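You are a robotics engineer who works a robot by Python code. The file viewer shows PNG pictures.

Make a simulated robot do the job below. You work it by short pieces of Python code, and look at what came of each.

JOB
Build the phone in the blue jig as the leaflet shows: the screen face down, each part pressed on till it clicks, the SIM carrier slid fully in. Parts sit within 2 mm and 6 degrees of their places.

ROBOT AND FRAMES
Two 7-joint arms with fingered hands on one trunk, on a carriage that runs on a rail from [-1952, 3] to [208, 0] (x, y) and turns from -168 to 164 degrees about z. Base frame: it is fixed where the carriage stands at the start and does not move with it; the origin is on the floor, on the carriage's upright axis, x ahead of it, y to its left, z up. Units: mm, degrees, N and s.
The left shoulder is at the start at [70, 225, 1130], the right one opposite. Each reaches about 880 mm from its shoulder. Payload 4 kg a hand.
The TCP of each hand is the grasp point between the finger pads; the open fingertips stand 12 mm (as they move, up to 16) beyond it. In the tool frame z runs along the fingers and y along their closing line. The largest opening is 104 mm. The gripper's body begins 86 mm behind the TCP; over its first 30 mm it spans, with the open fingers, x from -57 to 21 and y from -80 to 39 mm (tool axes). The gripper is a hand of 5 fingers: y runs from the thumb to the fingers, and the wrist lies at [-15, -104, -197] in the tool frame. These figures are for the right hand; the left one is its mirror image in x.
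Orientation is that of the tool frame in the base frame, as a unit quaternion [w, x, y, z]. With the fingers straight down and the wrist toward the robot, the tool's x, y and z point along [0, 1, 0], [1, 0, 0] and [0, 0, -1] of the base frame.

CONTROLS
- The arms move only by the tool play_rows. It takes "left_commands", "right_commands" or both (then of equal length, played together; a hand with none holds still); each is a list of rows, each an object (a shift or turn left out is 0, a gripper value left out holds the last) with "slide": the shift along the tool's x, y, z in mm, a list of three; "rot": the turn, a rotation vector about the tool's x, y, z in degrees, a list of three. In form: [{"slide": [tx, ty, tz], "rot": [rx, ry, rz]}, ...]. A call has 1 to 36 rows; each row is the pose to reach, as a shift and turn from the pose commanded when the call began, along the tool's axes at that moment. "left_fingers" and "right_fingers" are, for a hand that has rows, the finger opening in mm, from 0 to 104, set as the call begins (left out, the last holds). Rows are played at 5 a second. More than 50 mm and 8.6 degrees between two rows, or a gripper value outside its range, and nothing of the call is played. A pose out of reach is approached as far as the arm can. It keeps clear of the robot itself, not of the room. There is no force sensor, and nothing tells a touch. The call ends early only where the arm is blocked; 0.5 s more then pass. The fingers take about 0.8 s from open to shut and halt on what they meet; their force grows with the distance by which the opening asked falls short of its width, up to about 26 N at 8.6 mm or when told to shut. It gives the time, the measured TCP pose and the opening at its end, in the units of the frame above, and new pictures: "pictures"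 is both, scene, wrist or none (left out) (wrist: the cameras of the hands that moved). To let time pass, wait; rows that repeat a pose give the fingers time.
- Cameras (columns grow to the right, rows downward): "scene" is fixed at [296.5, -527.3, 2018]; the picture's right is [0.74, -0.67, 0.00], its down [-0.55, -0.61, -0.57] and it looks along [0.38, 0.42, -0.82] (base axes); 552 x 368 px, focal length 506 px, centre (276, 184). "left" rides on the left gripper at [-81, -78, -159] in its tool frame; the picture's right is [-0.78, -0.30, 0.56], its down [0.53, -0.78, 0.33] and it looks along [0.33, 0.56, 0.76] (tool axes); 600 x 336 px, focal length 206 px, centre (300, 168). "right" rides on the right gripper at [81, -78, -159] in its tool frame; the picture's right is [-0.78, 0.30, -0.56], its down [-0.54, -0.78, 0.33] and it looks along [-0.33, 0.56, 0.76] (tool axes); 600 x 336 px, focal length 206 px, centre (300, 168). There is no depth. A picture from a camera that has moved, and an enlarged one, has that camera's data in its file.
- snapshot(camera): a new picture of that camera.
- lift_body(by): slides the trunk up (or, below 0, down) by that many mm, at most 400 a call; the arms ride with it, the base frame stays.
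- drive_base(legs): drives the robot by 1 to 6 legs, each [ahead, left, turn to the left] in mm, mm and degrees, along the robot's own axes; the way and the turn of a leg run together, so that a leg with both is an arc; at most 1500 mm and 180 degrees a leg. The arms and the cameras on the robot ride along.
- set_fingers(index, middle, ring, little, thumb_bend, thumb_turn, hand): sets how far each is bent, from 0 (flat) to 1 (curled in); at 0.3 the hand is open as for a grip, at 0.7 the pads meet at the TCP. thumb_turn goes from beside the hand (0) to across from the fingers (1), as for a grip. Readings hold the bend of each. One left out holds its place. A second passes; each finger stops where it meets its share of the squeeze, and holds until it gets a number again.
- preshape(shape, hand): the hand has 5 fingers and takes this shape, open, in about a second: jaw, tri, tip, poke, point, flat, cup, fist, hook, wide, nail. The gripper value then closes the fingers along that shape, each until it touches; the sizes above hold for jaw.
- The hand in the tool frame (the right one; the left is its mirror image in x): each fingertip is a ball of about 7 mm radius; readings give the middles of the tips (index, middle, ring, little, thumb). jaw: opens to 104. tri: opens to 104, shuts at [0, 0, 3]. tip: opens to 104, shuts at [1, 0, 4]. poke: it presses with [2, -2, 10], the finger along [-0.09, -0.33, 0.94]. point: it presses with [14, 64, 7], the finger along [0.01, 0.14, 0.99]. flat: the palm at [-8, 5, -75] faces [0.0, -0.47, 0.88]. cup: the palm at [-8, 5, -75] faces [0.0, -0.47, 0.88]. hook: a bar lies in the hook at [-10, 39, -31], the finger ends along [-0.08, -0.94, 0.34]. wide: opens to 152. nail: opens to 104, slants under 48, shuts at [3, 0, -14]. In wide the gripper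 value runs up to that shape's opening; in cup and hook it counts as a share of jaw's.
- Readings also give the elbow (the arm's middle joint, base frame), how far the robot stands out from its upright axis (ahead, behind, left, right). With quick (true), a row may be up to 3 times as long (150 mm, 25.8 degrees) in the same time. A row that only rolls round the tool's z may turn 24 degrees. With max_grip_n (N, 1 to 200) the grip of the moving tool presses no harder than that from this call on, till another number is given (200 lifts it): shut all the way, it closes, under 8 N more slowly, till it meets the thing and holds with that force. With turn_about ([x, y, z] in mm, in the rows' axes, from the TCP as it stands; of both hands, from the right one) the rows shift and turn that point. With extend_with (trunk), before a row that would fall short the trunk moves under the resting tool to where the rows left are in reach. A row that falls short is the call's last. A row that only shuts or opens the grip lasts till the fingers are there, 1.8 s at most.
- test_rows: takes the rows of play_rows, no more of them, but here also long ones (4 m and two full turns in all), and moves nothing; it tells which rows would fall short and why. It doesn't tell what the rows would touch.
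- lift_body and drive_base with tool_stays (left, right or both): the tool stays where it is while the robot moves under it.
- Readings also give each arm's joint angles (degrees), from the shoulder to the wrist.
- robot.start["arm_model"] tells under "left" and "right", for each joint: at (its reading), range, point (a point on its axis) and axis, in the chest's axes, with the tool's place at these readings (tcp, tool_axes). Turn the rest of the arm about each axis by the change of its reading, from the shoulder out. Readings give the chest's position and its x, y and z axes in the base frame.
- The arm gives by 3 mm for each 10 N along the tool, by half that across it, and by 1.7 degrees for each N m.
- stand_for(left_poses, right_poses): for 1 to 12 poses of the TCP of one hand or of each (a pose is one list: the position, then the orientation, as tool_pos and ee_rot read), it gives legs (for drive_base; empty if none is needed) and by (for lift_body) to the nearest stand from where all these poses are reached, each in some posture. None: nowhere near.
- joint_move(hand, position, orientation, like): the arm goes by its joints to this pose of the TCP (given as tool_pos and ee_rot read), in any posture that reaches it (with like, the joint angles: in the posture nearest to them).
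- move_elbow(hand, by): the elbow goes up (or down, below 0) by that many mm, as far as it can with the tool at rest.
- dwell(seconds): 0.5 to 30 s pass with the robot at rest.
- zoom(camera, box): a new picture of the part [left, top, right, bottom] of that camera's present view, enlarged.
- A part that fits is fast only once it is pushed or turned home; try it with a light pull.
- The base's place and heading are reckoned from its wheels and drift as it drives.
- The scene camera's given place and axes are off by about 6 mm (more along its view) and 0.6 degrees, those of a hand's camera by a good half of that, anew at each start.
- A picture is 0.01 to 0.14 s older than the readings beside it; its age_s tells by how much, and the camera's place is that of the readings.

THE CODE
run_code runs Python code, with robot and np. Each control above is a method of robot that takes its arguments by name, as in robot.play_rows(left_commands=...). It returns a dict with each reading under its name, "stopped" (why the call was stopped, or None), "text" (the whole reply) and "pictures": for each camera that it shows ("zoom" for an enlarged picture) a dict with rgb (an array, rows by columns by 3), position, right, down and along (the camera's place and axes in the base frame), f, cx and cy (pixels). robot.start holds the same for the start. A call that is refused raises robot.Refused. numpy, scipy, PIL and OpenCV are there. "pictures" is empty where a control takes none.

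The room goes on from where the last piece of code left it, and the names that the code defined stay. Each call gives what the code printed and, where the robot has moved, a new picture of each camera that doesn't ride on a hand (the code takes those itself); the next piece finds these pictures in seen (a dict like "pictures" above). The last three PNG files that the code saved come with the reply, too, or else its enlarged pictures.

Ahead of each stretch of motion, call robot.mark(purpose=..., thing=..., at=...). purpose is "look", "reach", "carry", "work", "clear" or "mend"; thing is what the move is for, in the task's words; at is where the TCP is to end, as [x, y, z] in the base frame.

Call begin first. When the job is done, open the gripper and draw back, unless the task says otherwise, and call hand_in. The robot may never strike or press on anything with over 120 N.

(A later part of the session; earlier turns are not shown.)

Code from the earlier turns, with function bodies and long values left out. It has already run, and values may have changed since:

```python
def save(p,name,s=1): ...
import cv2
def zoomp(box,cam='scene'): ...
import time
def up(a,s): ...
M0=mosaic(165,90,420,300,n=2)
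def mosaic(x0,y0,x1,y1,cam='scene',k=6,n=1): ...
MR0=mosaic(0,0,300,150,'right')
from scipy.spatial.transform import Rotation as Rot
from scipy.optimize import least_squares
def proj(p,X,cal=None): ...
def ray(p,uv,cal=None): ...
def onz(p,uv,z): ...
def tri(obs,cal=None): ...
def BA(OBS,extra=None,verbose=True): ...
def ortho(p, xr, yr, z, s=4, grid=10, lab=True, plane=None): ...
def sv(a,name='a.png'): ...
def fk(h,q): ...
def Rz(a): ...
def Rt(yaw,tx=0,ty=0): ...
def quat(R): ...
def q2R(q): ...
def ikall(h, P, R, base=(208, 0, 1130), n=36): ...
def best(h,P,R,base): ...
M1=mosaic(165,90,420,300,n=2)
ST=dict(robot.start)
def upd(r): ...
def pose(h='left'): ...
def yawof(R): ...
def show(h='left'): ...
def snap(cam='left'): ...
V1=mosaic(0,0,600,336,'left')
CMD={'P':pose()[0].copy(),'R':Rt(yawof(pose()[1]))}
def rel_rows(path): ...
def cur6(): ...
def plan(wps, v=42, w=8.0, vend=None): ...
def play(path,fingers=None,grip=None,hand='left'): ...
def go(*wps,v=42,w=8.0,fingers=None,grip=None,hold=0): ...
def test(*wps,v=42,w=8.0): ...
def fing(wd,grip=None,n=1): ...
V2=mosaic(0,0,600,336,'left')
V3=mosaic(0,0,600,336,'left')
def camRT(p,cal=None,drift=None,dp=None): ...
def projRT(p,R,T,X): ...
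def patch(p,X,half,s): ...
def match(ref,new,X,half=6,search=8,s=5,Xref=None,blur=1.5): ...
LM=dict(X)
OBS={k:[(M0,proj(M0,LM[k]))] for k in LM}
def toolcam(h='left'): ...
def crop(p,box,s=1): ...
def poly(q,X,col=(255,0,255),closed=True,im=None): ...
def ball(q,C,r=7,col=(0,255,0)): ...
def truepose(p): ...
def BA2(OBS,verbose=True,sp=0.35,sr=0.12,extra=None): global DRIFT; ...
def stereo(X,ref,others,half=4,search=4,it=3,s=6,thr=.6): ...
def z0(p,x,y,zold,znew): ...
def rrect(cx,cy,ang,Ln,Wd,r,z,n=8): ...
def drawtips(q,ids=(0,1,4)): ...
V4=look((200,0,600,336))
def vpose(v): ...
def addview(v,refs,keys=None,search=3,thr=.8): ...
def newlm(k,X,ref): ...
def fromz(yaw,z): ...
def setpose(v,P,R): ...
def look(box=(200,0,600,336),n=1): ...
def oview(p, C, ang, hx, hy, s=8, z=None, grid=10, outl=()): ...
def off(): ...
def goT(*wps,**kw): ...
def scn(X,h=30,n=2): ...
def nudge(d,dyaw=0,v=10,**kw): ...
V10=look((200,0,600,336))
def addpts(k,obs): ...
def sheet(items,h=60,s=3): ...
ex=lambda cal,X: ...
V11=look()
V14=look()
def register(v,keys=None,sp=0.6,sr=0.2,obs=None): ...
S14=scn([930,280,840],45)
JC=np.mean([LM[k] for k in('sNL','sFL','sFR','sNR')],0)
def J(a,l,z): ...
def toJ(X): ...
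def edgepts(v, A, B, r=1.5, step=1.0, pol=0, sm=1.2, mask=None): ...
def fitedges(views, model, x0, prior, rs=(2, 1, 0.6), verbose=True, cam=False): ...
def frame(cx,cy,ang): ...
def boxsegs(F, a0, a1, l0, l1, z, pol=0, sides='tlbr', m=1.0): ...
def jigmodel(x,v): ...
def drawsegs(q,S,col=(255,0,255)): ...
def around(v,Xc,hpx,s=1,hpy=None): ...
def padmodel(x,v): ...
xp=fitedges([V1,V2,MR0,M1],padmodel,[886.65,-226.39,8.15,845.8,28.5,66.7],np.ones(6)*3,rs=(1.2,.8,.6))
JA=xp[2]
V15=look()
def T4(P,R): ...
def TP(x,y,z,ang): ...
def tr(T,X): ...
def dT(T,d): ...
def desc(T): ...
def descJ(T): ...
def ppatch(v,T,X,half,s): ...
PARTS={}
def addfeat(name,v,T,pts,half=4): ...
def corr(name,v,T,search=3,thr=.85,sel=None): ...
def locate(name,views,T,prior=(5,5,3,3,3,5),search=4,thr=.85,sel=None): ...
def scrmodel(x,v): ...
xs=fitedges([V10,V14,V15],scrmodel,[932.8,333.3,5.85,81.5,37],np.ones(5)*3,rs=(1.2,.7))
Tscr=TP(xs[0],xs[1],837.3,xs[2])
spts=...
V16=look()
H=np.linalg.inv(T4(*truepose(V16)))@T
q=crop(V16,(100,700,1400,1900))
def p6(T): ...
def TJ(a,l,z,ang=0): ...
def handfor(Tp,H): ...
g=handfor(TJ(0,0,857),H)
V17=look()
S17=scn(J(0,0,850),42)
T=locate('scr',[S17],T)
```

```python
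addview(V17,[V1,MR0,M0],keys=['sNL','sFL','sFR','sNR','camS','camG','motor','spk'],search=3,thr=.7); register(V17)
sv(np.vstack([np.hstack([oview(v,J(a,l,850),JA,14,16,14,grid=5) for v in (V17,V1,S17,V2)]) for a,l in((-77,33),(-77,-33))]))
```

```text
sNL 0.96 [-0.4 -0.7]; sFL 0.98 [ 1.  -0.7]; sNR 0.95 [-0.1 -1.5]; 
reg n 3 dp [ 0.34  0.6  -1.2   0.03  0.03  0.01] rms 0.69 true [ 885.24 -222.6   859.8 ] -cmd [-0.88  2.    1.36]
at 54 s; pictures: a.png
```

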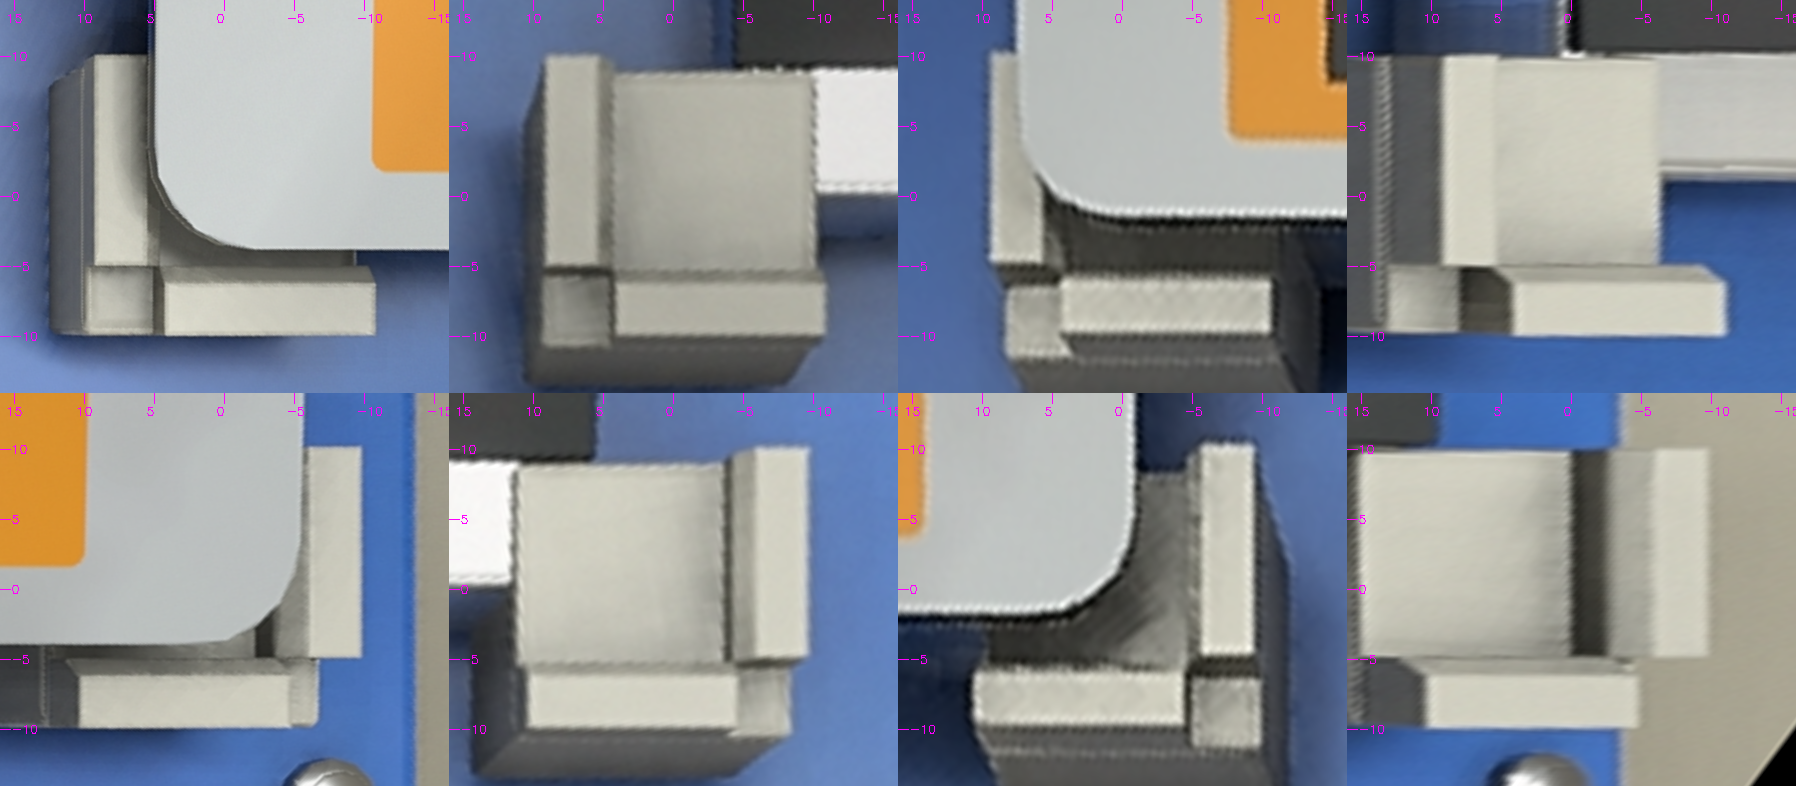

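```python
def jigsegs(x=None,v=None):
    F=frame(JC[0],JC[1],JA); S=[]
    for sa in(1,-1):
        for sl in(1,-1):
            S+=boxsegs(F,*sorted([sa*66.9,sa*81.9]),*sorted([sl*38.65,sl*42.45]),849.9,1,m=.6)
            S+=boxsegs(F,*sorted([sa*83.1,sa*86.9]),*sorted([sl*22.45,sl*37.45]),849.9,1,m=.6)
    return S
def regJ(v,rs=(1.2,.7,.5),segs=jigsegs):
    fitedges([v],segs,v.get('dp',np.zeros(6)),np.array([.8,.8,1.2,.2,.2,.2]),rs=rs,cam=True)
    if 'pose' in v: print('true',truepose(v)[0],'-cmd',truepose(v)[0]-CMD['P'])
regJ(V17)
T=locate('scr',[V17,S17],T); print(descJ(T))
def servo(T,Tgoal,v=6,gain=1.0,**kw):
    # move the hand so that the held part goes from T to Tgoal
    D=Tgoal@np.linalg.inv(T); Tn=D@T4(CMD['P'],CMD['R']); c=cur6(); g=p6(Tn); return go(list(c+(g-c)*gain),v=v,**kw)
def lookJ(box=(200,100,460,336)):
    time.sleep(1); v=look(box); return v
servo(T,TJ(0,0,853.2),hold=1)
V18=lookJ(); addview(V18,[V17],keys=['sNL','sFL','sFR','sNR'],search=3,thr=.7); register(V18); regJ(V18)
T=locate('scr',[V18,scn(J(0,0,850),42)],TJ(0,0,853)); print(descJ(T))
```

```text
fit [ 0.36  0.64 -1.53  0.07  0.01 -0.03] n 152 inl 0.95 mad 0.03
true [ 885.26 -222.56  859.47] -cmd [-0.86  2.04  1.03]
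scr n [17, 16] rms 0.05 mm [ 886.66 -224.34  857.13    7.92   -1.55    0.3 ] sd [0.03 0.05 0.1  0.16 0.1  0.05]
[  0.47   2.12 857.13  -0.23  -1.55   0.3 ]
t 54.5 at [ 884.9 -226.8  855.2] err [-1.09 -0.05  0.68] rot err [-0.03 -0.19 -0.03] w 69.1
sNL 1.00 [-0.4 -1.3]; sFL 0.99 [ 0.3 -1.1]; sNR 0.99 [-0.2 -1.4]; 
reg n 3 dp [ 0.35  1.16 -0.49 -0.04  0.07 -0.04] rms 0.54 true [ 885.25 -225.64  854.71] -cmd [-0.73  1.11  0.19]
fit [ 0.32  1.25 -0.72 -0.03  0.04 -0.1 ] n 183 inl 0.96 mad 0.03
true [ 885.22 -225.55  854.48] -cmd [-0.76  1.2  -0.05]
scr n [17, 17] rms 0.06 mm [ 886.87 -227.29  852.01    7.65   -0.7     0.02] sd [0.03 0.05 0.09 0.16 0.1  0.05]
[  0.26  -0.83 852.01  -0.49  -0.7    0.02]
at 55 s; pictures: scene, 901_zoom.png, 902_zoom.png, 903_zoom.png
```

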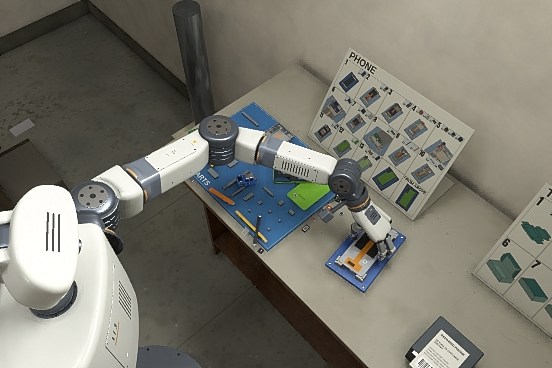

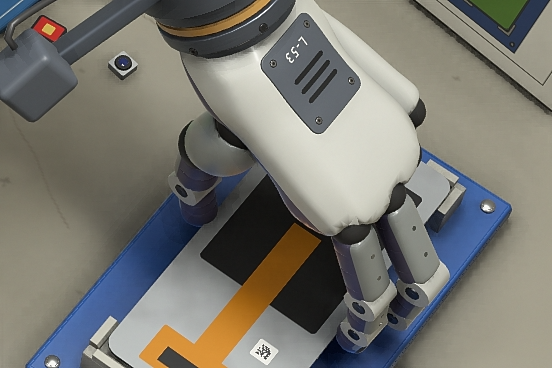

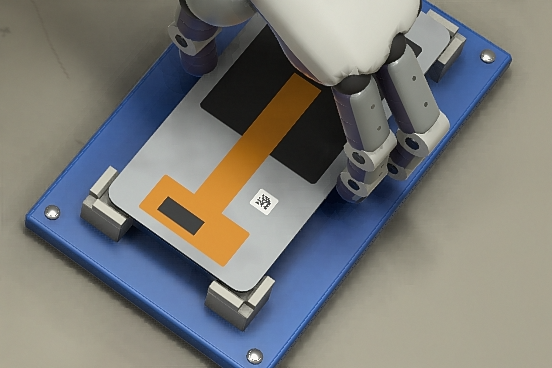

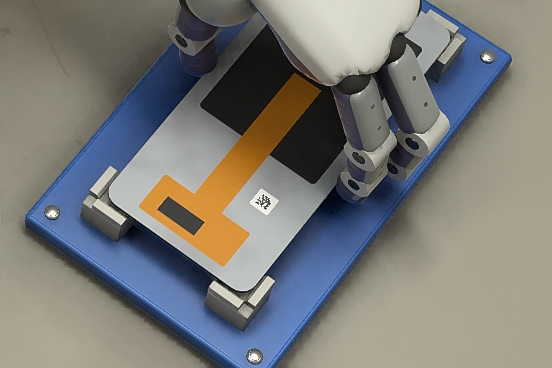

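```python
robot.mark(purpose='carry',thing='screen',at=[885.5,-225,850])
servo(T,TJ(0.05,-0.25,848.0),v=2.5,hold=1)
V19=lookJ(); addview(V19,[V17],keys=['sNL','sFL','sFR','sNR'],search=3,thr=.7); register(V19); regJ(V19); S19=scn(J(0,0,850),42)
T=locate('scr',[V19,S19],TJ(0,0,848.2)); print(descJ(T))
sv(np.hstack([oview(v,J(0,0,848.1),JA,92,48,4.5) for v in (V19,S19)]))
```

```text
t 55.4 at [ 885.2 -226.8  851.4] err [-0.52 -0.59  0.88] rot err [ 0.02 -0.08 -0.07] w 69.1
sNL 1.00 [ 0.2 -1.4]; sFL 0.99 [-0.1 -1.4]; sNR 0.98 [ 0.3 -1.2]; 
reg n 3 dp [-0.2   1.36  0.3   0.01  0.02 -0.02] rms 0.44 true [ 885.   -225.44  851.7 ] -cmd [-0.72  0.77  1.18]
fit [-0.27  1.47  0.1   0.01 -0.04 -0.08] n 188 inl 0.96 mad 0.02
true [ 884.93 -225.33  851.5 ] -cmd [-0.79  0.88  0.98]
scr n [17, 17] rms 0.04 mm [ 886.41 -226.99  849.26    8.23    0.92    0.06] sd [0.03 0.04 0.09 0.16 0.09 0.04]
[ -0.16  -0.46 849.26   0.08   0.92   0.06]
at 55 s; pictures: scene, a.png
```

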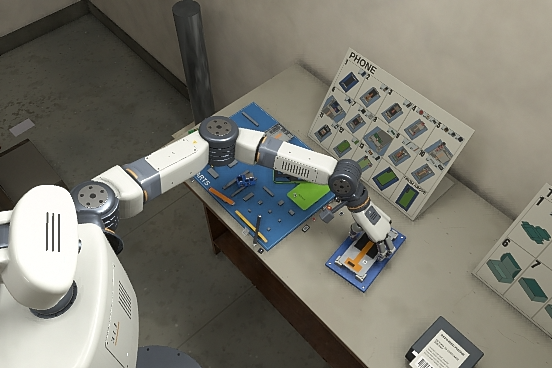

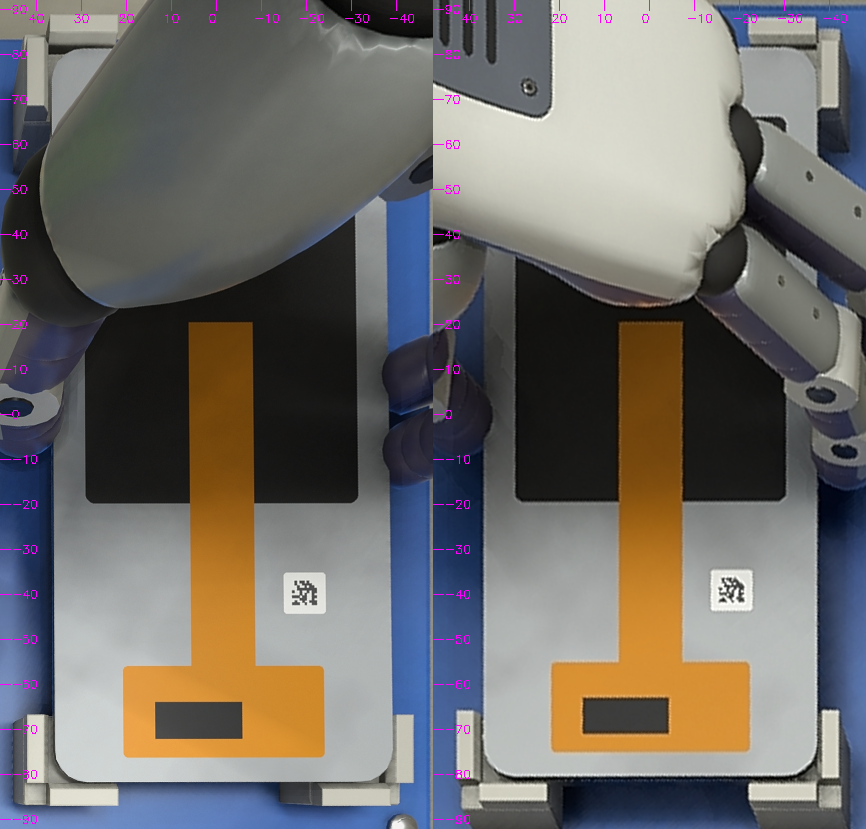

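```python
def nudgeJ(a,l,z,dyaw=0,**kw): return nudge(Rz(JA)@np.array([a,l,z],float),dyaw,**kw)
nudgeJ(0.1,0.55,-2.2,v=2,hold=1)
V19=lookJ(); addview(V19,[V17],keys=['sNL','sFL','sFR','sNR'],search=3,thr=.7); register(V19); regJ(V19); S19=scn(J(0,0,850),42)
T=locate('scr',[V19,S19],TJ(0,0,848.2)); print(descJ(T))
sv(np.hstack([oview(v,J(0,0,848.1),JA,92,48,3) for v in (V19,S19)]))
```

```text
t 56.3 at [ 885.8 -226.3  849.5] err [ 0.06 -0.65  1.18] rot err [-0.08 -0.2  -0.18] w 69.1
sNL 1.00 [ 0.6 -0.5]; sFL 1.00 [ 0.2 -0.9]; sNR 0.98 [ 0.5 -0.2]; 
reg n 3 dp [-0.54  0.72  0.47  0.01  0.03  0.07] rms 0.42 true [ 885.26 -225.58  849.97] -cmd [-0.48  0.06  1.65]
fit [-0.59  0.8   0.29  0.01  0.    0.01] n 186 inl 0.97 mad 0.02
true [ 885.21 -225.5   849.79] -cmd [-0.53  0.15  1.47]
scr n [17, 18] rms 0.06 mm [ 886.61 -226.87  848.19    8.15    0.12   -0.05] sd [0.03 0.04 0.09 0.16 0.09 0.04]
[  0.06  -0.38 848.19  -0.     0.12  -0.05]
at 56 s; pictures: scene, a.png
```

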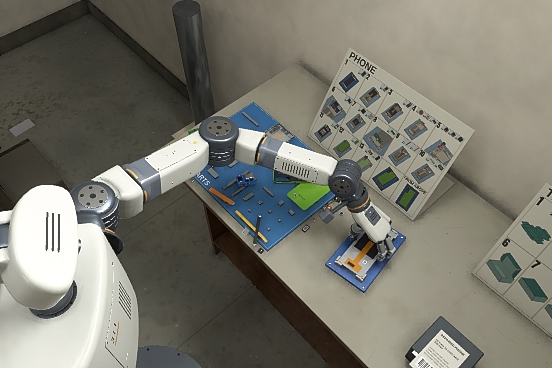

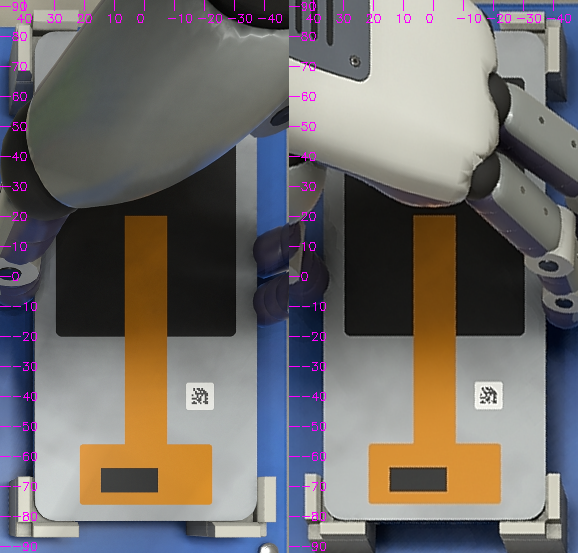

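```python
Tscr_j=T.copy()
def JP(a,l,z,dy=-90,tx=0,ty=0): return list(J(a,l,z))+[JA+dy,tx,ty]
robot.mark(purpose='work',thing='screen',at=J(0,0,856).round().tolist())
fing(84)
OFF=np.array([-0.6,0.5,0.8])
goT(JP(0,0,866),v=9)
fing(44,200)
goT(JP(0,0,860),JP(0,0,855),v=4,hold=1); show()
V20=lookJ(); addview(V20,[V17],keys=['sNL','sFL','sFR','sNR'],search=3,thr=.7); register(V20); regJ(V20)
robot.mark(purpose='reach',thing='mid frame',at=[930.5,220,841])
goT(JP(0,0,872),[895,-170,895,-83],[925,160,890,-89],[930.5,220,862,-90],v=40,fingers=None); fing(86,6)
time.sleep(1); V21=look(); addview(V21,[V14,V15],keys=['qr','sens','bqr','b32','bLi','mb1','mb2','mb3','stain','ald','ear'],search=4); register(V21)
S21=scn([930,220,840],40); 
sv(np.hstack([oview(v,[930.5,220,836.5],0,92,48,5) for v in (V21,S21,S14)]))
```

```text
w 82.4 [[-8.2, 48.3, 3.9], [9.3, 49.6, 3.9], [25.9, -7.0, -57.2], [36.1, -8.3, -62.8], [-0.4, -50.8, 2.4]] [-0.54 -0.45 -0.22]
t 58.7 at [ 885.1 -227.1  864.6] err [-2.  -0.1 -0.6] rot err [0.1  0.24 0.11] w 82.4
w 39.4 [[-7.6, 26.1, 3.4], [8.4, 26.1, 3.8], [24.8, -6.4, -56.3], [36.2, -8.7, -64.3], [-1.4, -24.4, 1.8]] [-2.1  0.1 -0.3]
t 61.1 at [ 887.2 -227.9  860.7] err [ 0.1 -0.9  6.5] rot err [-0.12  0.11  0.11] w 44.0
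t 61.1 left [ 887.2 -227.9  860.7] yaw -81.74 z-axis [-0.0019, -0.0021, -1.0] w 44.0 tri 
 q [78.3, 41.0, -82.4, 67.8, 96.4, -51.9, -24.4] elbow [725.0, 151.6, 1076.7] chest [197.3, 1.1, 1130.5] 
 tips [[-7.8, 29.1, 3.6], [9.1, 29.5, 3.4], [25.0, -6.4, -55.1], [35.6, -6.7, -61.6], [0.3, -30.4, 3.1]]
sNL 0.95 [ 0.7 -0.6]; sFL 0.99 [ 1.3 -0.7]; sNR 0.99 [ 0.6 -1. ]; 
reg n 3 dp [-0.63  0.64 -0.62  0.03  0.03  0.05] rms 0.08 true [ 886.57 -227.26  860.08] -cmd [-0.52 -0.25  5.88]
fit [-0.63  0.71 -0.93  0.05  0.   -0.  ] n 181 inl 0.99 mad 0.02
true [ 886.57 -227.19  859.77] -cmd [-0.53 -0.18  5.57]
t 64.4 at [931.2 220.8 861.9] err [0.1 1.3 0.7] rot err [-0.23 -0.11  0.46] w 44.0
w 85.9 [[-8.8, 50.0, 4.4], [9.6, 49.5, 4.0], [25.0, -6.4, -55.1], [35.6, -6.7, -61.6], [0.3, -51.1, 3.4]] [0.3 1.5 0.8]
bqr 0.99 [0.3 0.2]; b32 0.98 [0.1 0.1]; bLi 0.99 [ 0.1 -0. ]; mb1 0.98 [ 0.2 -0.6]; mb2 0.98 [ 0.3 -0.6]; mb3 0.99 [ 0.3 -0.5]; 
reg n 6 dp [-0.52 -0.2  -0.69  0.02 -0.05 -0.03] rms 0.23 true [930.88 220.8  861.31] -cmd [-0.22  1.3   0.11]
at 65 s; pictures: scene, a.png
```

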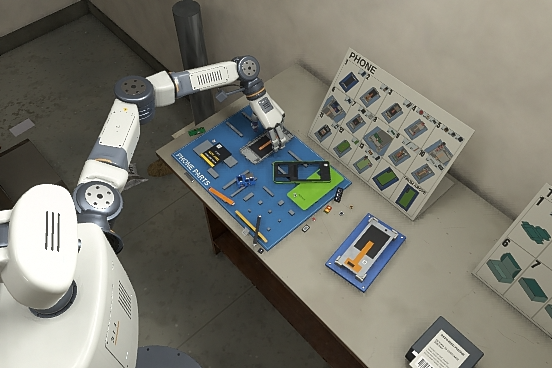

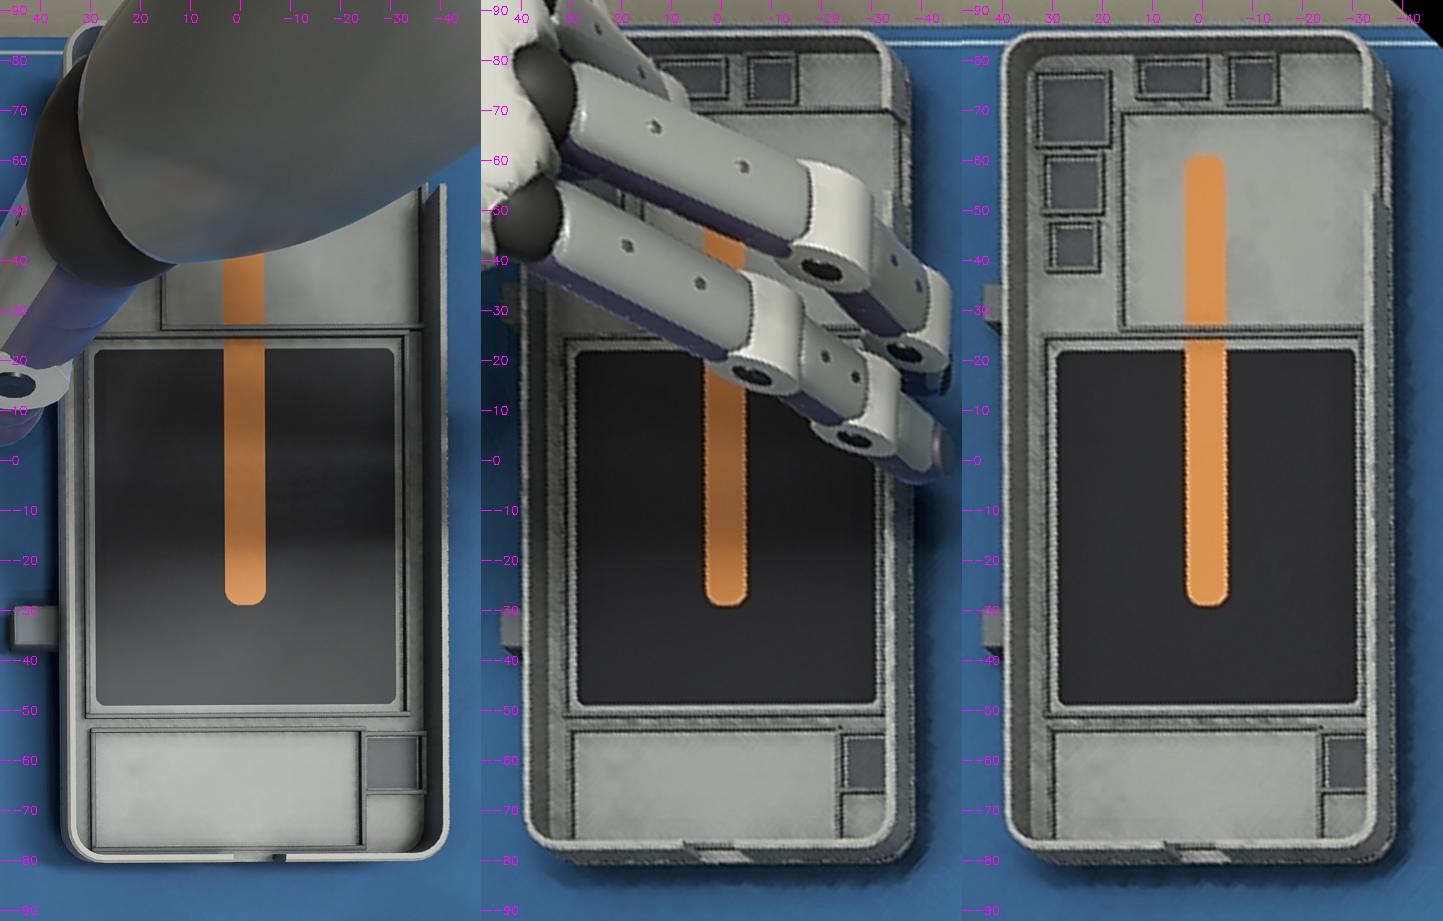

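```python
print(stereo([902,219,836.3],V21,[S14,S21],half=4), stereo([882.5,249,836.3],V21,[S14,S21],half=2.5))
def midout(x,v):
    cx,cy,ang,hl,hw,z=x; F=frame(cx,cy,ang)
    if v is V21: return boxsegs(F,-hl,45,-hw,hw,z,1,'r',9)+boxsegs(F,-hl,45,-hw,-8,z,1,'b',3)[:1]+boxsegs(F,-hl,20,-hw,hw,z,1,'l',9)
    return boxsegs(F,-hl,hl,-hw,hw,z,1,'tl',9)+boxsegs(F,-hl,45,-hw,hw,z,1,'r',9)+boxsegs(F,-hl,hl,8,hw-6,z,1,'b',1)
xm=fitedges([V21,S14],midout,[931,219.5,0.1,81.5,37,842.5],np.array([3,3,3,.05,.05,1]),rs=(1,.7,.5))
Tm=TP(xm[0],xm[1],836.25,xm[2])
def pview(v,T,C,hx,hy,s=8,grid=10,z=0,outl=()):
    a=np.arange(hx*s,-hx*s-1,-1)/s+C[0]; b=np.arange(hy*s,-hy*s-1,-1)/s+C[1]; Bg,Ag=np.meshgrid(b,a)
    uv=proj(v,tr(T,np.stack([Ag,Bg,0*Ag+z],-1))).astype(np.float32); im=cv2.remap(v['rgb'],uv[...,0],uv[...,1],cv2.INTER_CUBIC).copy()
    if grid:
        for x in range(int(np.ceil((C[0]-hx)/grid))*grid,int(C[0]+hx)+1,grid):
            w=int(round((hx+C[0]-x)*s)); cv2.line(im,(0,w),(10,w),(255,0,255),1); cv2.putText(im,str(x),(11,w+4),0,0.4,(255,0,255),1)
        for y in range(int(np.ceil((C[1]-hy)/grid))*grid,int(C[1]+hy)+1,grid):
            u=int(round((hy+C[1]-y)*s)); cv2.line(im,(u,0),(u,10),(255,0,255),1); cv2.putText(im,str(y),(u-8,22),0,0.4,(255,0,255),1)
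    for o in outl:
        Tc=tr(np.linalg.inv(T),camRT(v)[1]); o=np.asarray(o,float); o=Tc+(o-Tc)*((z-Tc[2])/(o[:,2]-Tc[2]))[:,None]
        cv2.polylines(im,[np.round(np.stack([(hy+C[1]-o[:,1])*s,(hx+C[0]-o[:,0])*s],-1)*16).astype(np.int32)],True,(255,0,255),1,cv2.LINE_AA,4)
    return im
PARTS['mid']=[]
addfeat('mid',V21,Tm,[(-27,0)],5); addfeat('mid',V21,Tm,[(-48.5,28.5),(-48.5,-29.5),(21.5,28.5),(21.5,-29.5),(22,4),(22,-4)],1.8)
addfeat('mid',S14,Tm,[(58,0)],5)
register(V11,obs=[(LM[k],uv) for k in OBS for p,uv in OBS[k] if p is V11]) if False else None
T10=locate('mid',[V10],TP(956.7,262.6,838.5,-71.3),search=3,thr=.8)
T4_=locate('mid',[V4],TP(955.8,329,838.5,209.7),search=3,thr=.8)
sv(np.hstack([pview(V10,T10,(0,0),85,40,7),pview(V4,T4_,(0,0),85,40,7),pview(V21,Tm,(0,0),85,40,7)]))
```

```text
[901.81 219.14 836.52] err 0.13 [0.98, 0.99]
[881.58 249.41 836.56] err 0.91 [0.82, 0.8]
[901.81 219.14 836.52] [881.58 249.41 836.56]
fit [931.7  219.28   0.35  81.48  37.05 842.18] n 539 inl 1.00 mad 0.06
mid n [8] rms 0.10 mm [957.15 261.99 837.55 -71.31   0.83   0.28] sd [0.07 0.19 0.31 0.18 0.2  0.07]
mid n [7] rms 0.10 mm [ 955.71  329.05  838.57 -150.39    0.04   -0.29] sd [0.21 0.07 0.41 0.46 0.24 0.08]
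at 65 s; pictures: a.png
```

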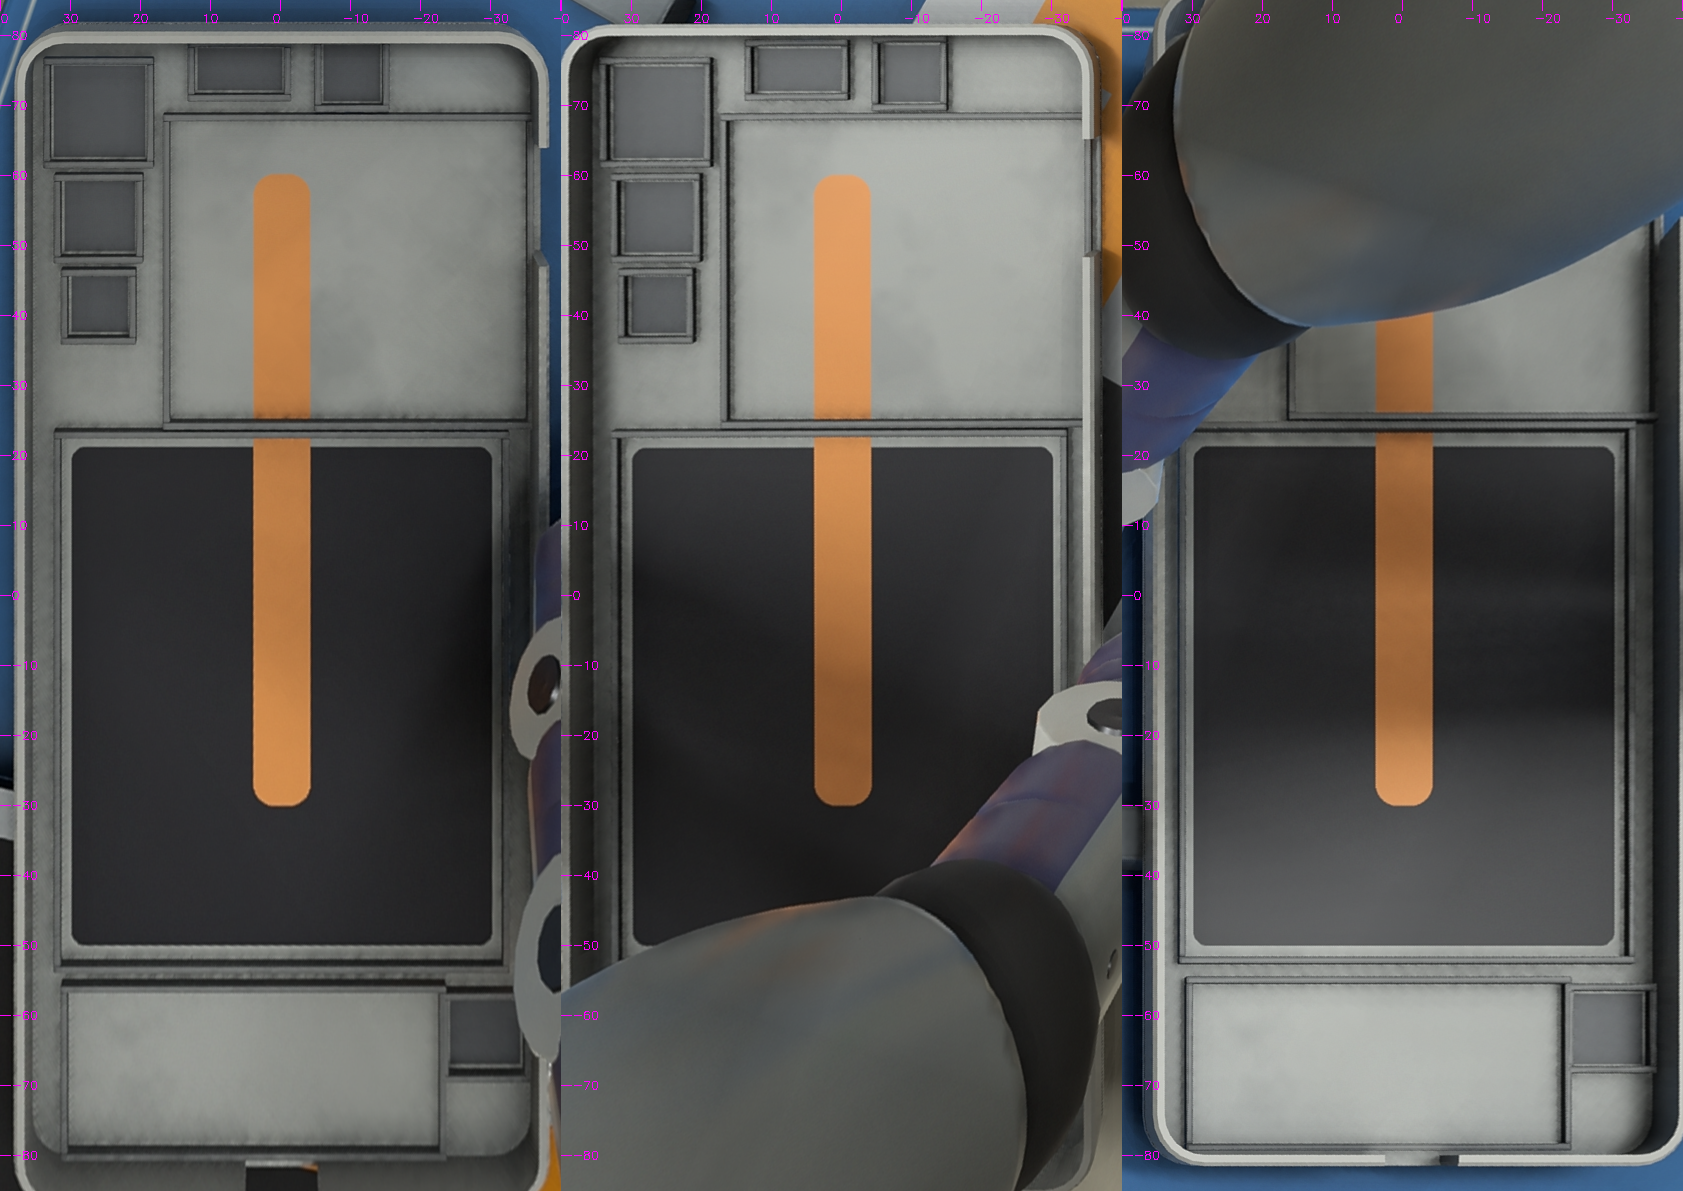

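```python
Tm=TP(xm[0],xm[1],836.5,xm[2]); PARTS['mid']=[]
addfeat('mid',V21,Tm,[(-27,0)],5); addfeat('mid',V21,Tm,[(-48.7,28.7),(-48.7,-28.7),(20,28.7),(20,-28.7),(20,4),(20,-4)],1.7)
addfeat('mid',S14,Tm,[(58,0)],5)
T10=locate('mid',[V10,V11],T10,search=3,thr=.8); T4_=locate('mid',[V3,V4],T4_,search=3,thr=.8)
PARTS['mid']=PARTS['mid'][:-1]; addfeat('mid',V4,T4_,[(58,0)],5)
OFF=np.array([-0.5,0.5,0.7])
goT([931.7,219.3,842.8,-89.65],v=9,hold=1)
if abs(pose()[0][2]-842.9)>1.1: nudge([0,0,(842.9-pose()[0][2])*.8])
fing(0,6,n=2)
robot.mark(purpose='carry',thing='mid frame',at=J(0,0,856).round().tolist())
nudge([0,0,20],v=8); time.sleep(1)
V22=look(); addview(V22,[V21,V14],keys=['qr','sens','bqr','b32','bLi','mb1','mb2','mb3'],search=4); register(V22)
T=locate('mid',[V22,scn([932,220,860],40)],dT(Tm,[0,0,20,0,0,0]))
H=np.linalg.inv(T4(*truepose(V22)))@T; print(H[:3,3],ST['left_fingertips'])
q=crop(V22,(100,700,1400,1900)); sv(cv2.resize(q['rgb'],None,fx=.6,fy=.6))
```

```text
mid n [8, 7] rms 0.20 mm [957.37 261.46 838.44 -71.32   0.58   0.35] sd [0.04 0.08 0.13 0.13 0.2  0.08]
mid n [7, 7] rms 0.08 mm [ 955.62  329.09  838.62 -150.27   -0.04   -0.17] sd [0.16 0.05 0.31 0.26 0.16 0.06]
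t 66.3 at [934.1 218.4 842.4] err [ 1.9 -0.4  0.3] rot err [-0.11 -0.    0.11] w 85.9
w 68.7 [[-8.5, 43.9, 3.6], [9.7, 42.8, 3.3], [24.3, -6.5, -62.2], [36.9, -8.5, -67.8], [0.1, -42.1, 3.1]] [ 1.7 -0.4  0.6]
t 69.3 at [930.9 219.4 863. ] err [-1.3  0.6  0.9] rot err [-0.11 -0.11  0.11] w 68.7
bqr 1.00 [-0.6 -1.4]; b32 0.99 [-0.8 -1.5]; bLi 1.00 [-0.8 -1.7]; mb1 1.00 [-0.7 -2.4]; mb2 0.99 [-0.5 -2.4]; mb3 0.99 [-0.5 -2.3]; 
reg n 6 dp [ 0.23  1.17 -0.81  0.08 -0.1  -0.11] rms 0.27 true [931.13 220.57 862.19] -cmd [-1.07  1.77  0.09]
mid n [6, 4] rms 0.03 mm [929.68 220.15 857.11   0.41   0.3   -0.18] sd [0.06 0.05 0.11 0.2  0.13 0.07]
[-1.47  0.41  5.08] [[-8.5, 43.9, 3.6], [9.7, 42.8, 3.3], [25.1, -3.7, -66.1], [35.9, -6.1, -69.8], [0.1, -42.1, 3.1]]
at 69 s; pictures: scene, a.png
```

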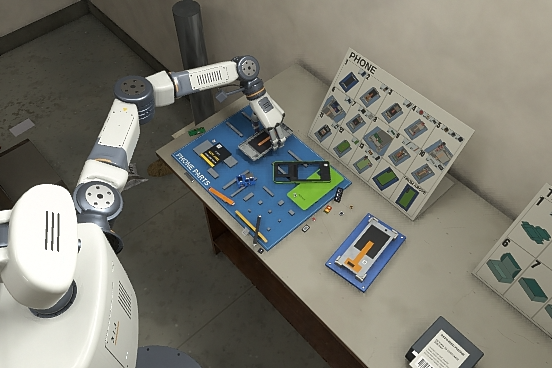

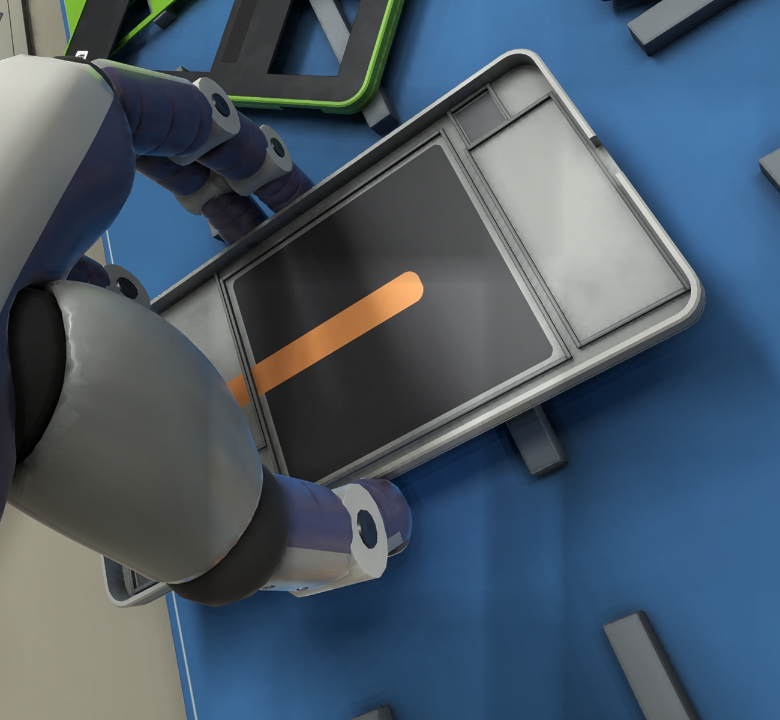

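```python
def lookP(box=(200,100,460,336),scene=True):
    v=lookJ(box); addview(v,[V17,V1],keys=['sNL','sFL','sFR','sNR'],search=3,thr=.75)
    if any(p is v for k in('sNL','sFL','sFR','sNR') for p,uv in OBS[k]): register(v)
    regJ(v); return v
g=handfor(TJ(0,-0.2,854.8),H); print(g)
OFF=np.array([-0.8,1.2,0.9])
goT([925,180,885]+list(g[3:]),[892,-170,885]+list(g[3:]),list(g),v=36,hold=1)
V23=lookP(); S23=scn(J(0,0,850),42)
T=locate('mid',[V23,S23],T4(*truepose(V23))@H); print(descJ(T))
sv(np.hstack([oview(v,J(0,0,849.9),JA,92,48,3.5) for v in (V23,S23)]))
```

```text
[ 887.88 -226.11  859.89  -81.92    0.14    0.51]
t 72.7 at [ 889.9 -227.1  860. ] err [1.22 0.21 1.01] rot err [ 0.07 -0.19  0.18] w 68.7
sFL 1.00 [ 0.4 -1.1]; sNR 0.98 [ 0.8 -0.6]; 
reg n 2 dp [-0.82  1.02  0.46  0.04  0.03  0.06] rms 0.16 true [ 889.08 -226.08  860.46] -cmd [0.4  1.23 1.47]
fit [-0.71  1.23  0.19  0.03  0.18 -0.08] n 150 inl 0.94 mad 0.04
true [ 889.19 -225.87  860.19] -cmd [0.51 1.44 1.2 ]
mid n [6, 6] rms 0.04 mm [ 887.97 -226.41  855.02    8.29   -0.12    0.25] sd [0.07 0.05 0.13 0.22 0.14 0.06]
[  1.47  -0.12 855.02   0.14  -0.12   0.25]
at 73 s; pictures: scene, a.png
```

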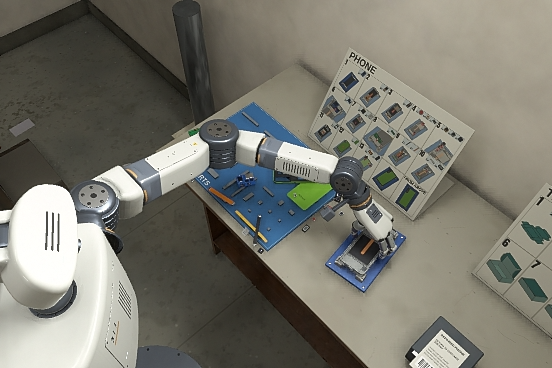

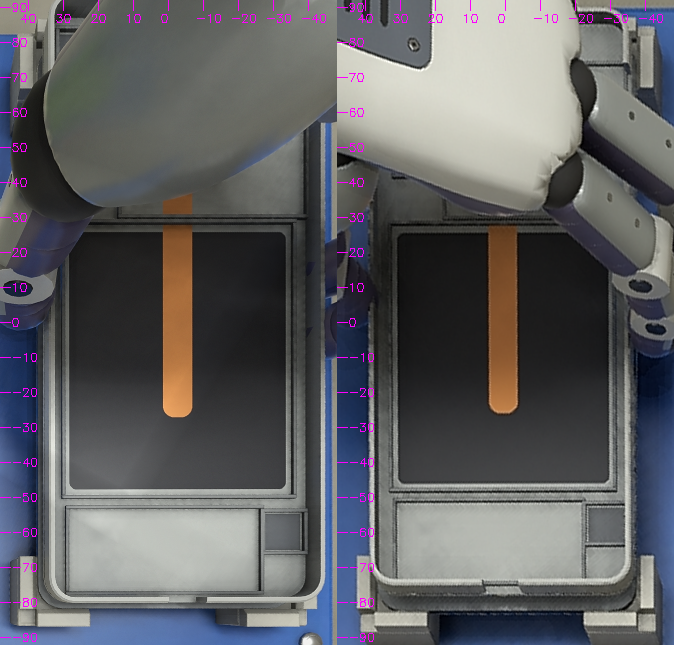

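```python
servo(T,TJ(0.3,-0.2,850.3),v=3,hold=1)
V24=lookP(); S24=scn(J(0,0,850),42)
T=locate('mid',[V24,S24],TJ(0,0,850.3)); print(descJ(T))
sv(np.hstack([oview(v,J(0,0,849.9),JA,92,48,3.5) for v in (V24,S24)]))
```

```text
t 74.1 at [ 887.6 -226.8  854.8] err [0.06 0.74 0.52] rot err [-0.14 -0.07 -0.26] w 68.5
sNL 0.84 [ 0.2 -0.6]; sFL 1.00 [-0.4 -0.9]; sNR 0.97 [-0.2  0. ]; 
reg n 3 dp [-0.02  0.87  0.76 -0.07  0.08  0.08] rms 0.64 true [ 887.58 -225.93  855.56] -cmd [0.04 1.61 1.28]
fit [ 0.15  0.86  0.46 -0.04  0.09  0.03] n 158 inl 0.96 mad 0.03
true [ 887.75 -225.94  855.26] -cmd [0.21 1.6  0.98]
mid n [6, 6] rms 0.03 mm [ 886.48 -226.55  850.42    7.81    0.14   -0.07] sd [0.07 0.05 0.13 0.21 0.14 0.06]
[ -0.02  -0.05 850.42  -0.33   0.14  -0.07]
at 74 s; pictures: scene, a.png
```

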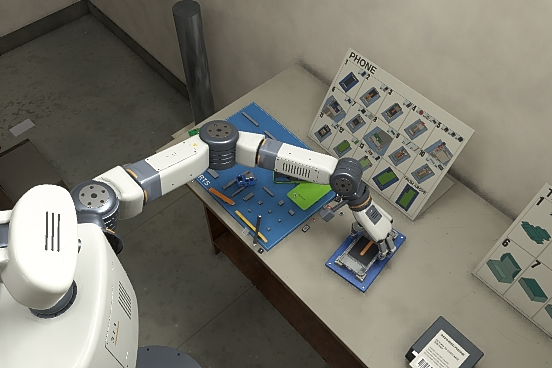

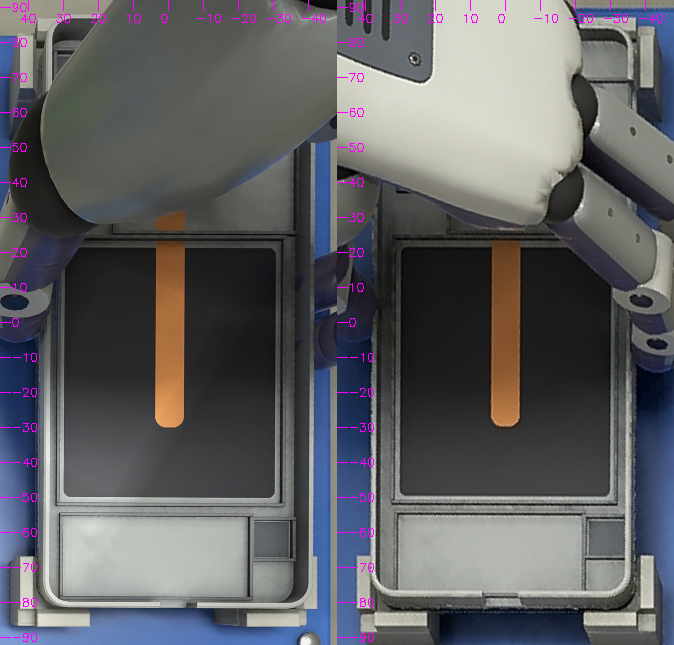

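```python
nudgeJ(0,-0.1,-1.3,0.25,v=2)
fing(84)
robot.mark(purpose='work',thing='mid frame',at=J(0,0,855).round().tolist())
OFF=np.array([-0.3,0.8,0.6])
goT(JP(0,0,872),v=9); fing(30,200)
V25=lookP(); S25=scn(J(0,0,850),42)
T=locate('mid',[V25,S25],TJ(0,0,850)); print(descJ(T))
goT(JP(0,0,862),JP(0,0,853),v=4,hold=2); show()
V26=lookP(); S26=scn(J(0,0,850),42)
T=locate('mid',[V26,S26],TJ(0,0,850)); print(descJ(T))
sv(crop(V26,(100,100,1400,1400))['rgb'][::2,::2])
```

```text
t 74.6 at [ 887.7 -226.4  854.3] err [0.14 1.24 1.32] rot err [-0.16  0.16  0.06] w 68.4
w 83.3 [[-8.4, 49.0, 3.7], [8.1, 49.2, 4.5], [25.1, -7.0, -56.1], [37.6, -7.9, -64.1], [-0.2, -51.5, 3.0]] [1.24 1.64 0.62]
t 77.2 at [ 888.5 -225.3  870.2] err [ 1.7  2.  -1.2] rot err [-0.01  0.11  0.11] w 83.3
w 27.2 [[-8.3, 21.8, 4.4], [8.4, 22.1, 4.3], [24.5, -7.0, -55.1], [36.1, -9.3, -60.4], [-0.1, -23.7, 2.7]] [ 1.7  1.9 -1.3]
sNL 0.97 [ 0.8 -0.3]; sFL 0.99 [-0.  -0.3]; sNR 0.98 [ 0.8 -0.1]; 
reg n 3 dp [-0.76  0.27  0.64  0.09 -0.03 -0.03] rms 0.17 true [ 887.74 -225.13  870.74] -cmd [ 0.94  2.17 -0.66]
fit [-0.76  0.27  0.18  0.09 -0.01 -0.09] n 158 inl 0.96 mad 0.04
true [ 887.74 -225.13  870.28] -cmd [ 0.95  2.18 -1.12]
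mid n [5, 5] rms 0.05 mm [ 886.89 -226.02  850.38    8.04    0.3     0.08] sd [0.07 0.06 0.16 0.29 0.18 0.07]
[  0.46   0.42 850.38  -0.1    0.3    0.08]
t 81.0 at [ 886.1 -225.9  860.5] err [-0.7  1.4  8.1] rot err [0.   0.   0.23] w 29.5
t 81.0 left [ 886.1 -225.9  860.5] yaw -81.62 z-axis [0.0, 0.0, -1.0] w 29.5 tri 
 q [73.8, 40.5, -74.5, 67.8, 91.2, -55.3, -24.3] elbow [718.9, 151.4, 1061.9] chest [197.3, 2.0, 1132.3] 
 tips [[-8.5, 18.3, 2.7], [8.9, 16.1, 3.1], [25.1, -7.0, -59.7], [34.4, -8.1, -65.8], [-1.1, -18.0, 2.8]]
sNL 0.99 [-0.9 -0.9]; sFL 1.00 [-0.5 -0.6]; sNR 0.98 [-0.6 -1. ]; 
reg n 3 dp [ 0.76  0.7  -0.29 -0.   -0.01 -0.07] rms 0.41 true [ 886.86 -225.2   860.21] -cmd [0.06 2.1  7.81]
fit [ 0.73  0.8  -0.5   0.   -0.04 -0.13] n 165 inl 0.98 mad 0.03
true [ 886.83 -225.1   860.  ] -cmd [0.04 2.2  7.6 ]
mid n [5, 5] rms 0.03 mm [ 886.92 -226.73  849.28    8.27    0.12    0.02] sd [0.07 0.06 0.14 0.28 0.17 0.07]
[  0.39  -0.28 849.28   0.12   0.12   0.02]
at 81 s; pictures: scene, a.png
```

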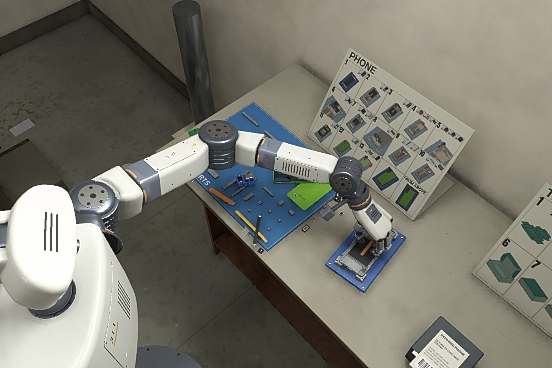

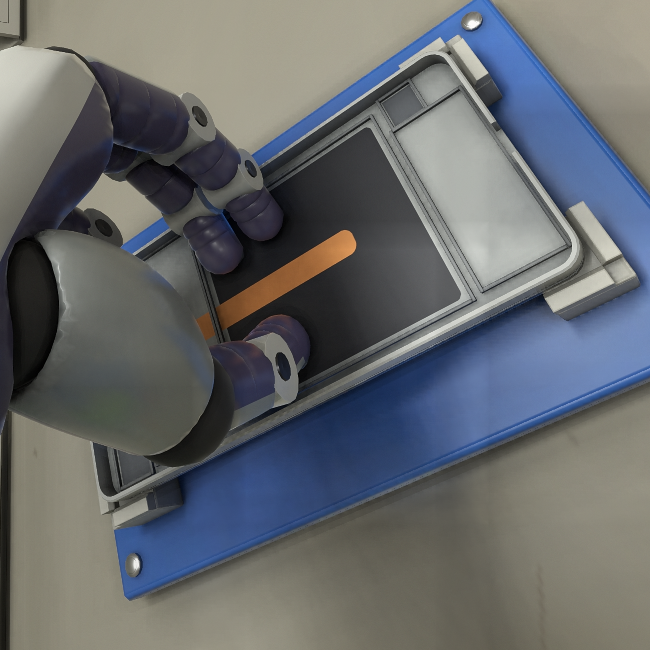

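```python
robot.mark(purpose='reach',thing='vibration motor',at=[854,-61,815])
goT(JP(0,0,872),JP(-10,30,900,-70),v=20)
V27=lookP((200,60,520,336)); S27=scn(J(0,0,850),42)
T=locate('mid',[V27,S27],TJ(0,0,849.5)); print(descJ(T)); Tm=T.copy()
upd(robot.preshape(shape='nail',hand='left')); show()
OFF=np.array([0,0.5,0.7])
goT([854,-61,850,8],fingers=21,grip=5,v=30,hold=1); show()
time.sleep(1); V28=look(); 
addview(V28,[V1,V2,M0],keys=['spk','camS','camG','sim1','sim2','motor','sNL','sFL','lens','ald','ear'],search=3); register(V28)
S28=scn([854,-61,850],30)
q=around(V28,truepose(V28)[0],300,1.6); drawtips(q,(0,4)); q2=around(S28,truepose(V28)[0],160,3); q2['pose']=V28['pose']; P,R=truepose(V28)
q2.pop('pose')
for i in(0,4): ball(q2,P+R@V28['tips'][i])
sv(np.hstack([q['rgb'],q2['rgb']]))
```

```text
t 82.5 at [ 871.3 -199.5  899.8] err [-1.35 -0.48  0.4 ] rot err [-0.19 -0.17 -0.02] w 30.7
sNL 0.99 [-1.  -1.7]; sNR 0.99 [-0.4 -1.6]; 
reg n 2 dp [ 0.79  1.25  0.34  0.07 -0.06 -0.26] rms 0.23 true [ 872.09 -198.25  900.14] -cmd [-0.56  0.77  0.74]
fit [ 0.79  1.51 -0.11  0.04 -0.02 -0.22] n 148 inl 0.88 mad 0.05
true [ 872.09 -197.99  899.69] -cmd [-0.55  1.03  0.29]
mid n [6, 6] rms 0.05 mm [ 886.85 -226.78  849.38    8.24    0.12   -0.04] sd [0.09 0.05 0.17 0.26 0.13 0.06]
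[  0.31  -0.32 849.38   0.1    0.12  -0.04]
t 83.4 left [ 871.4 -199.8  899.7] yaw -61.98 z-axis [0.0024, -0.0015, -1.0] w 92.2 nail 
 q [78.4, 49.0, -78.8, 86.0, 74.6, -55.4, 12.5] elbow [719.8, 198.4, 1086.4] chest [197.4, -0.4, 1133.2] 
 tips [[-1.1, 58.0, 1.8], [8.7, -3.9, -42.9], [24.6, -7.3, -54.5], [36.3, -8.9, -62.1], [0.2, -58.9, 1.8]]
t 86.2 at [854.  -59.4 848.9] err [ 0.   2.1 -0.4] rot err [-0.24 -0.1  -0.13] w 21.6
t 86.2 left [854.  -59.4 848.9] yaw 7.87 z-axis [0.0017, -0.0041, -1.0] w 21.6 nail 
 q [71.6, 58.4, -81.7, 107.7, 41.7, -88.4, 95.1] elbow [701.5, 258.8, 1074.8] chest [197.5, -0.4, 1132.7] 
 tips [[-2.4, 17.8, -12.3], [8.2, -4.0, -47.9], [24.6, -7.3, -54.5], [36.1, -7.9, -61.7], [-2.3, -18.8, -14.9]]
spk 0.98 [-0.5  1.2]; camS 0.98 [-0.5  1.2]; camG 0.95 [-0.5  1.2]; sim1 0.99 [-0.5  1.1]; sim2 0.98 [-0.5  1.1]; motor 0.87 [-0.4  1.1]; sNL 0.95 [-0.5  1.6]; sFL 0.98 [-0.4  1.2]; lens 0.88 [-0.5  0.9]; 
reg n 9 dp [ 0.36 -1.43  0.49  0.09  0.15  0.1 ] rms 0.44 true [854.36 -60.83 849.39] -cmd [0.36 0.67 0.09]
at 86 s; pictures: scene, a.png
```

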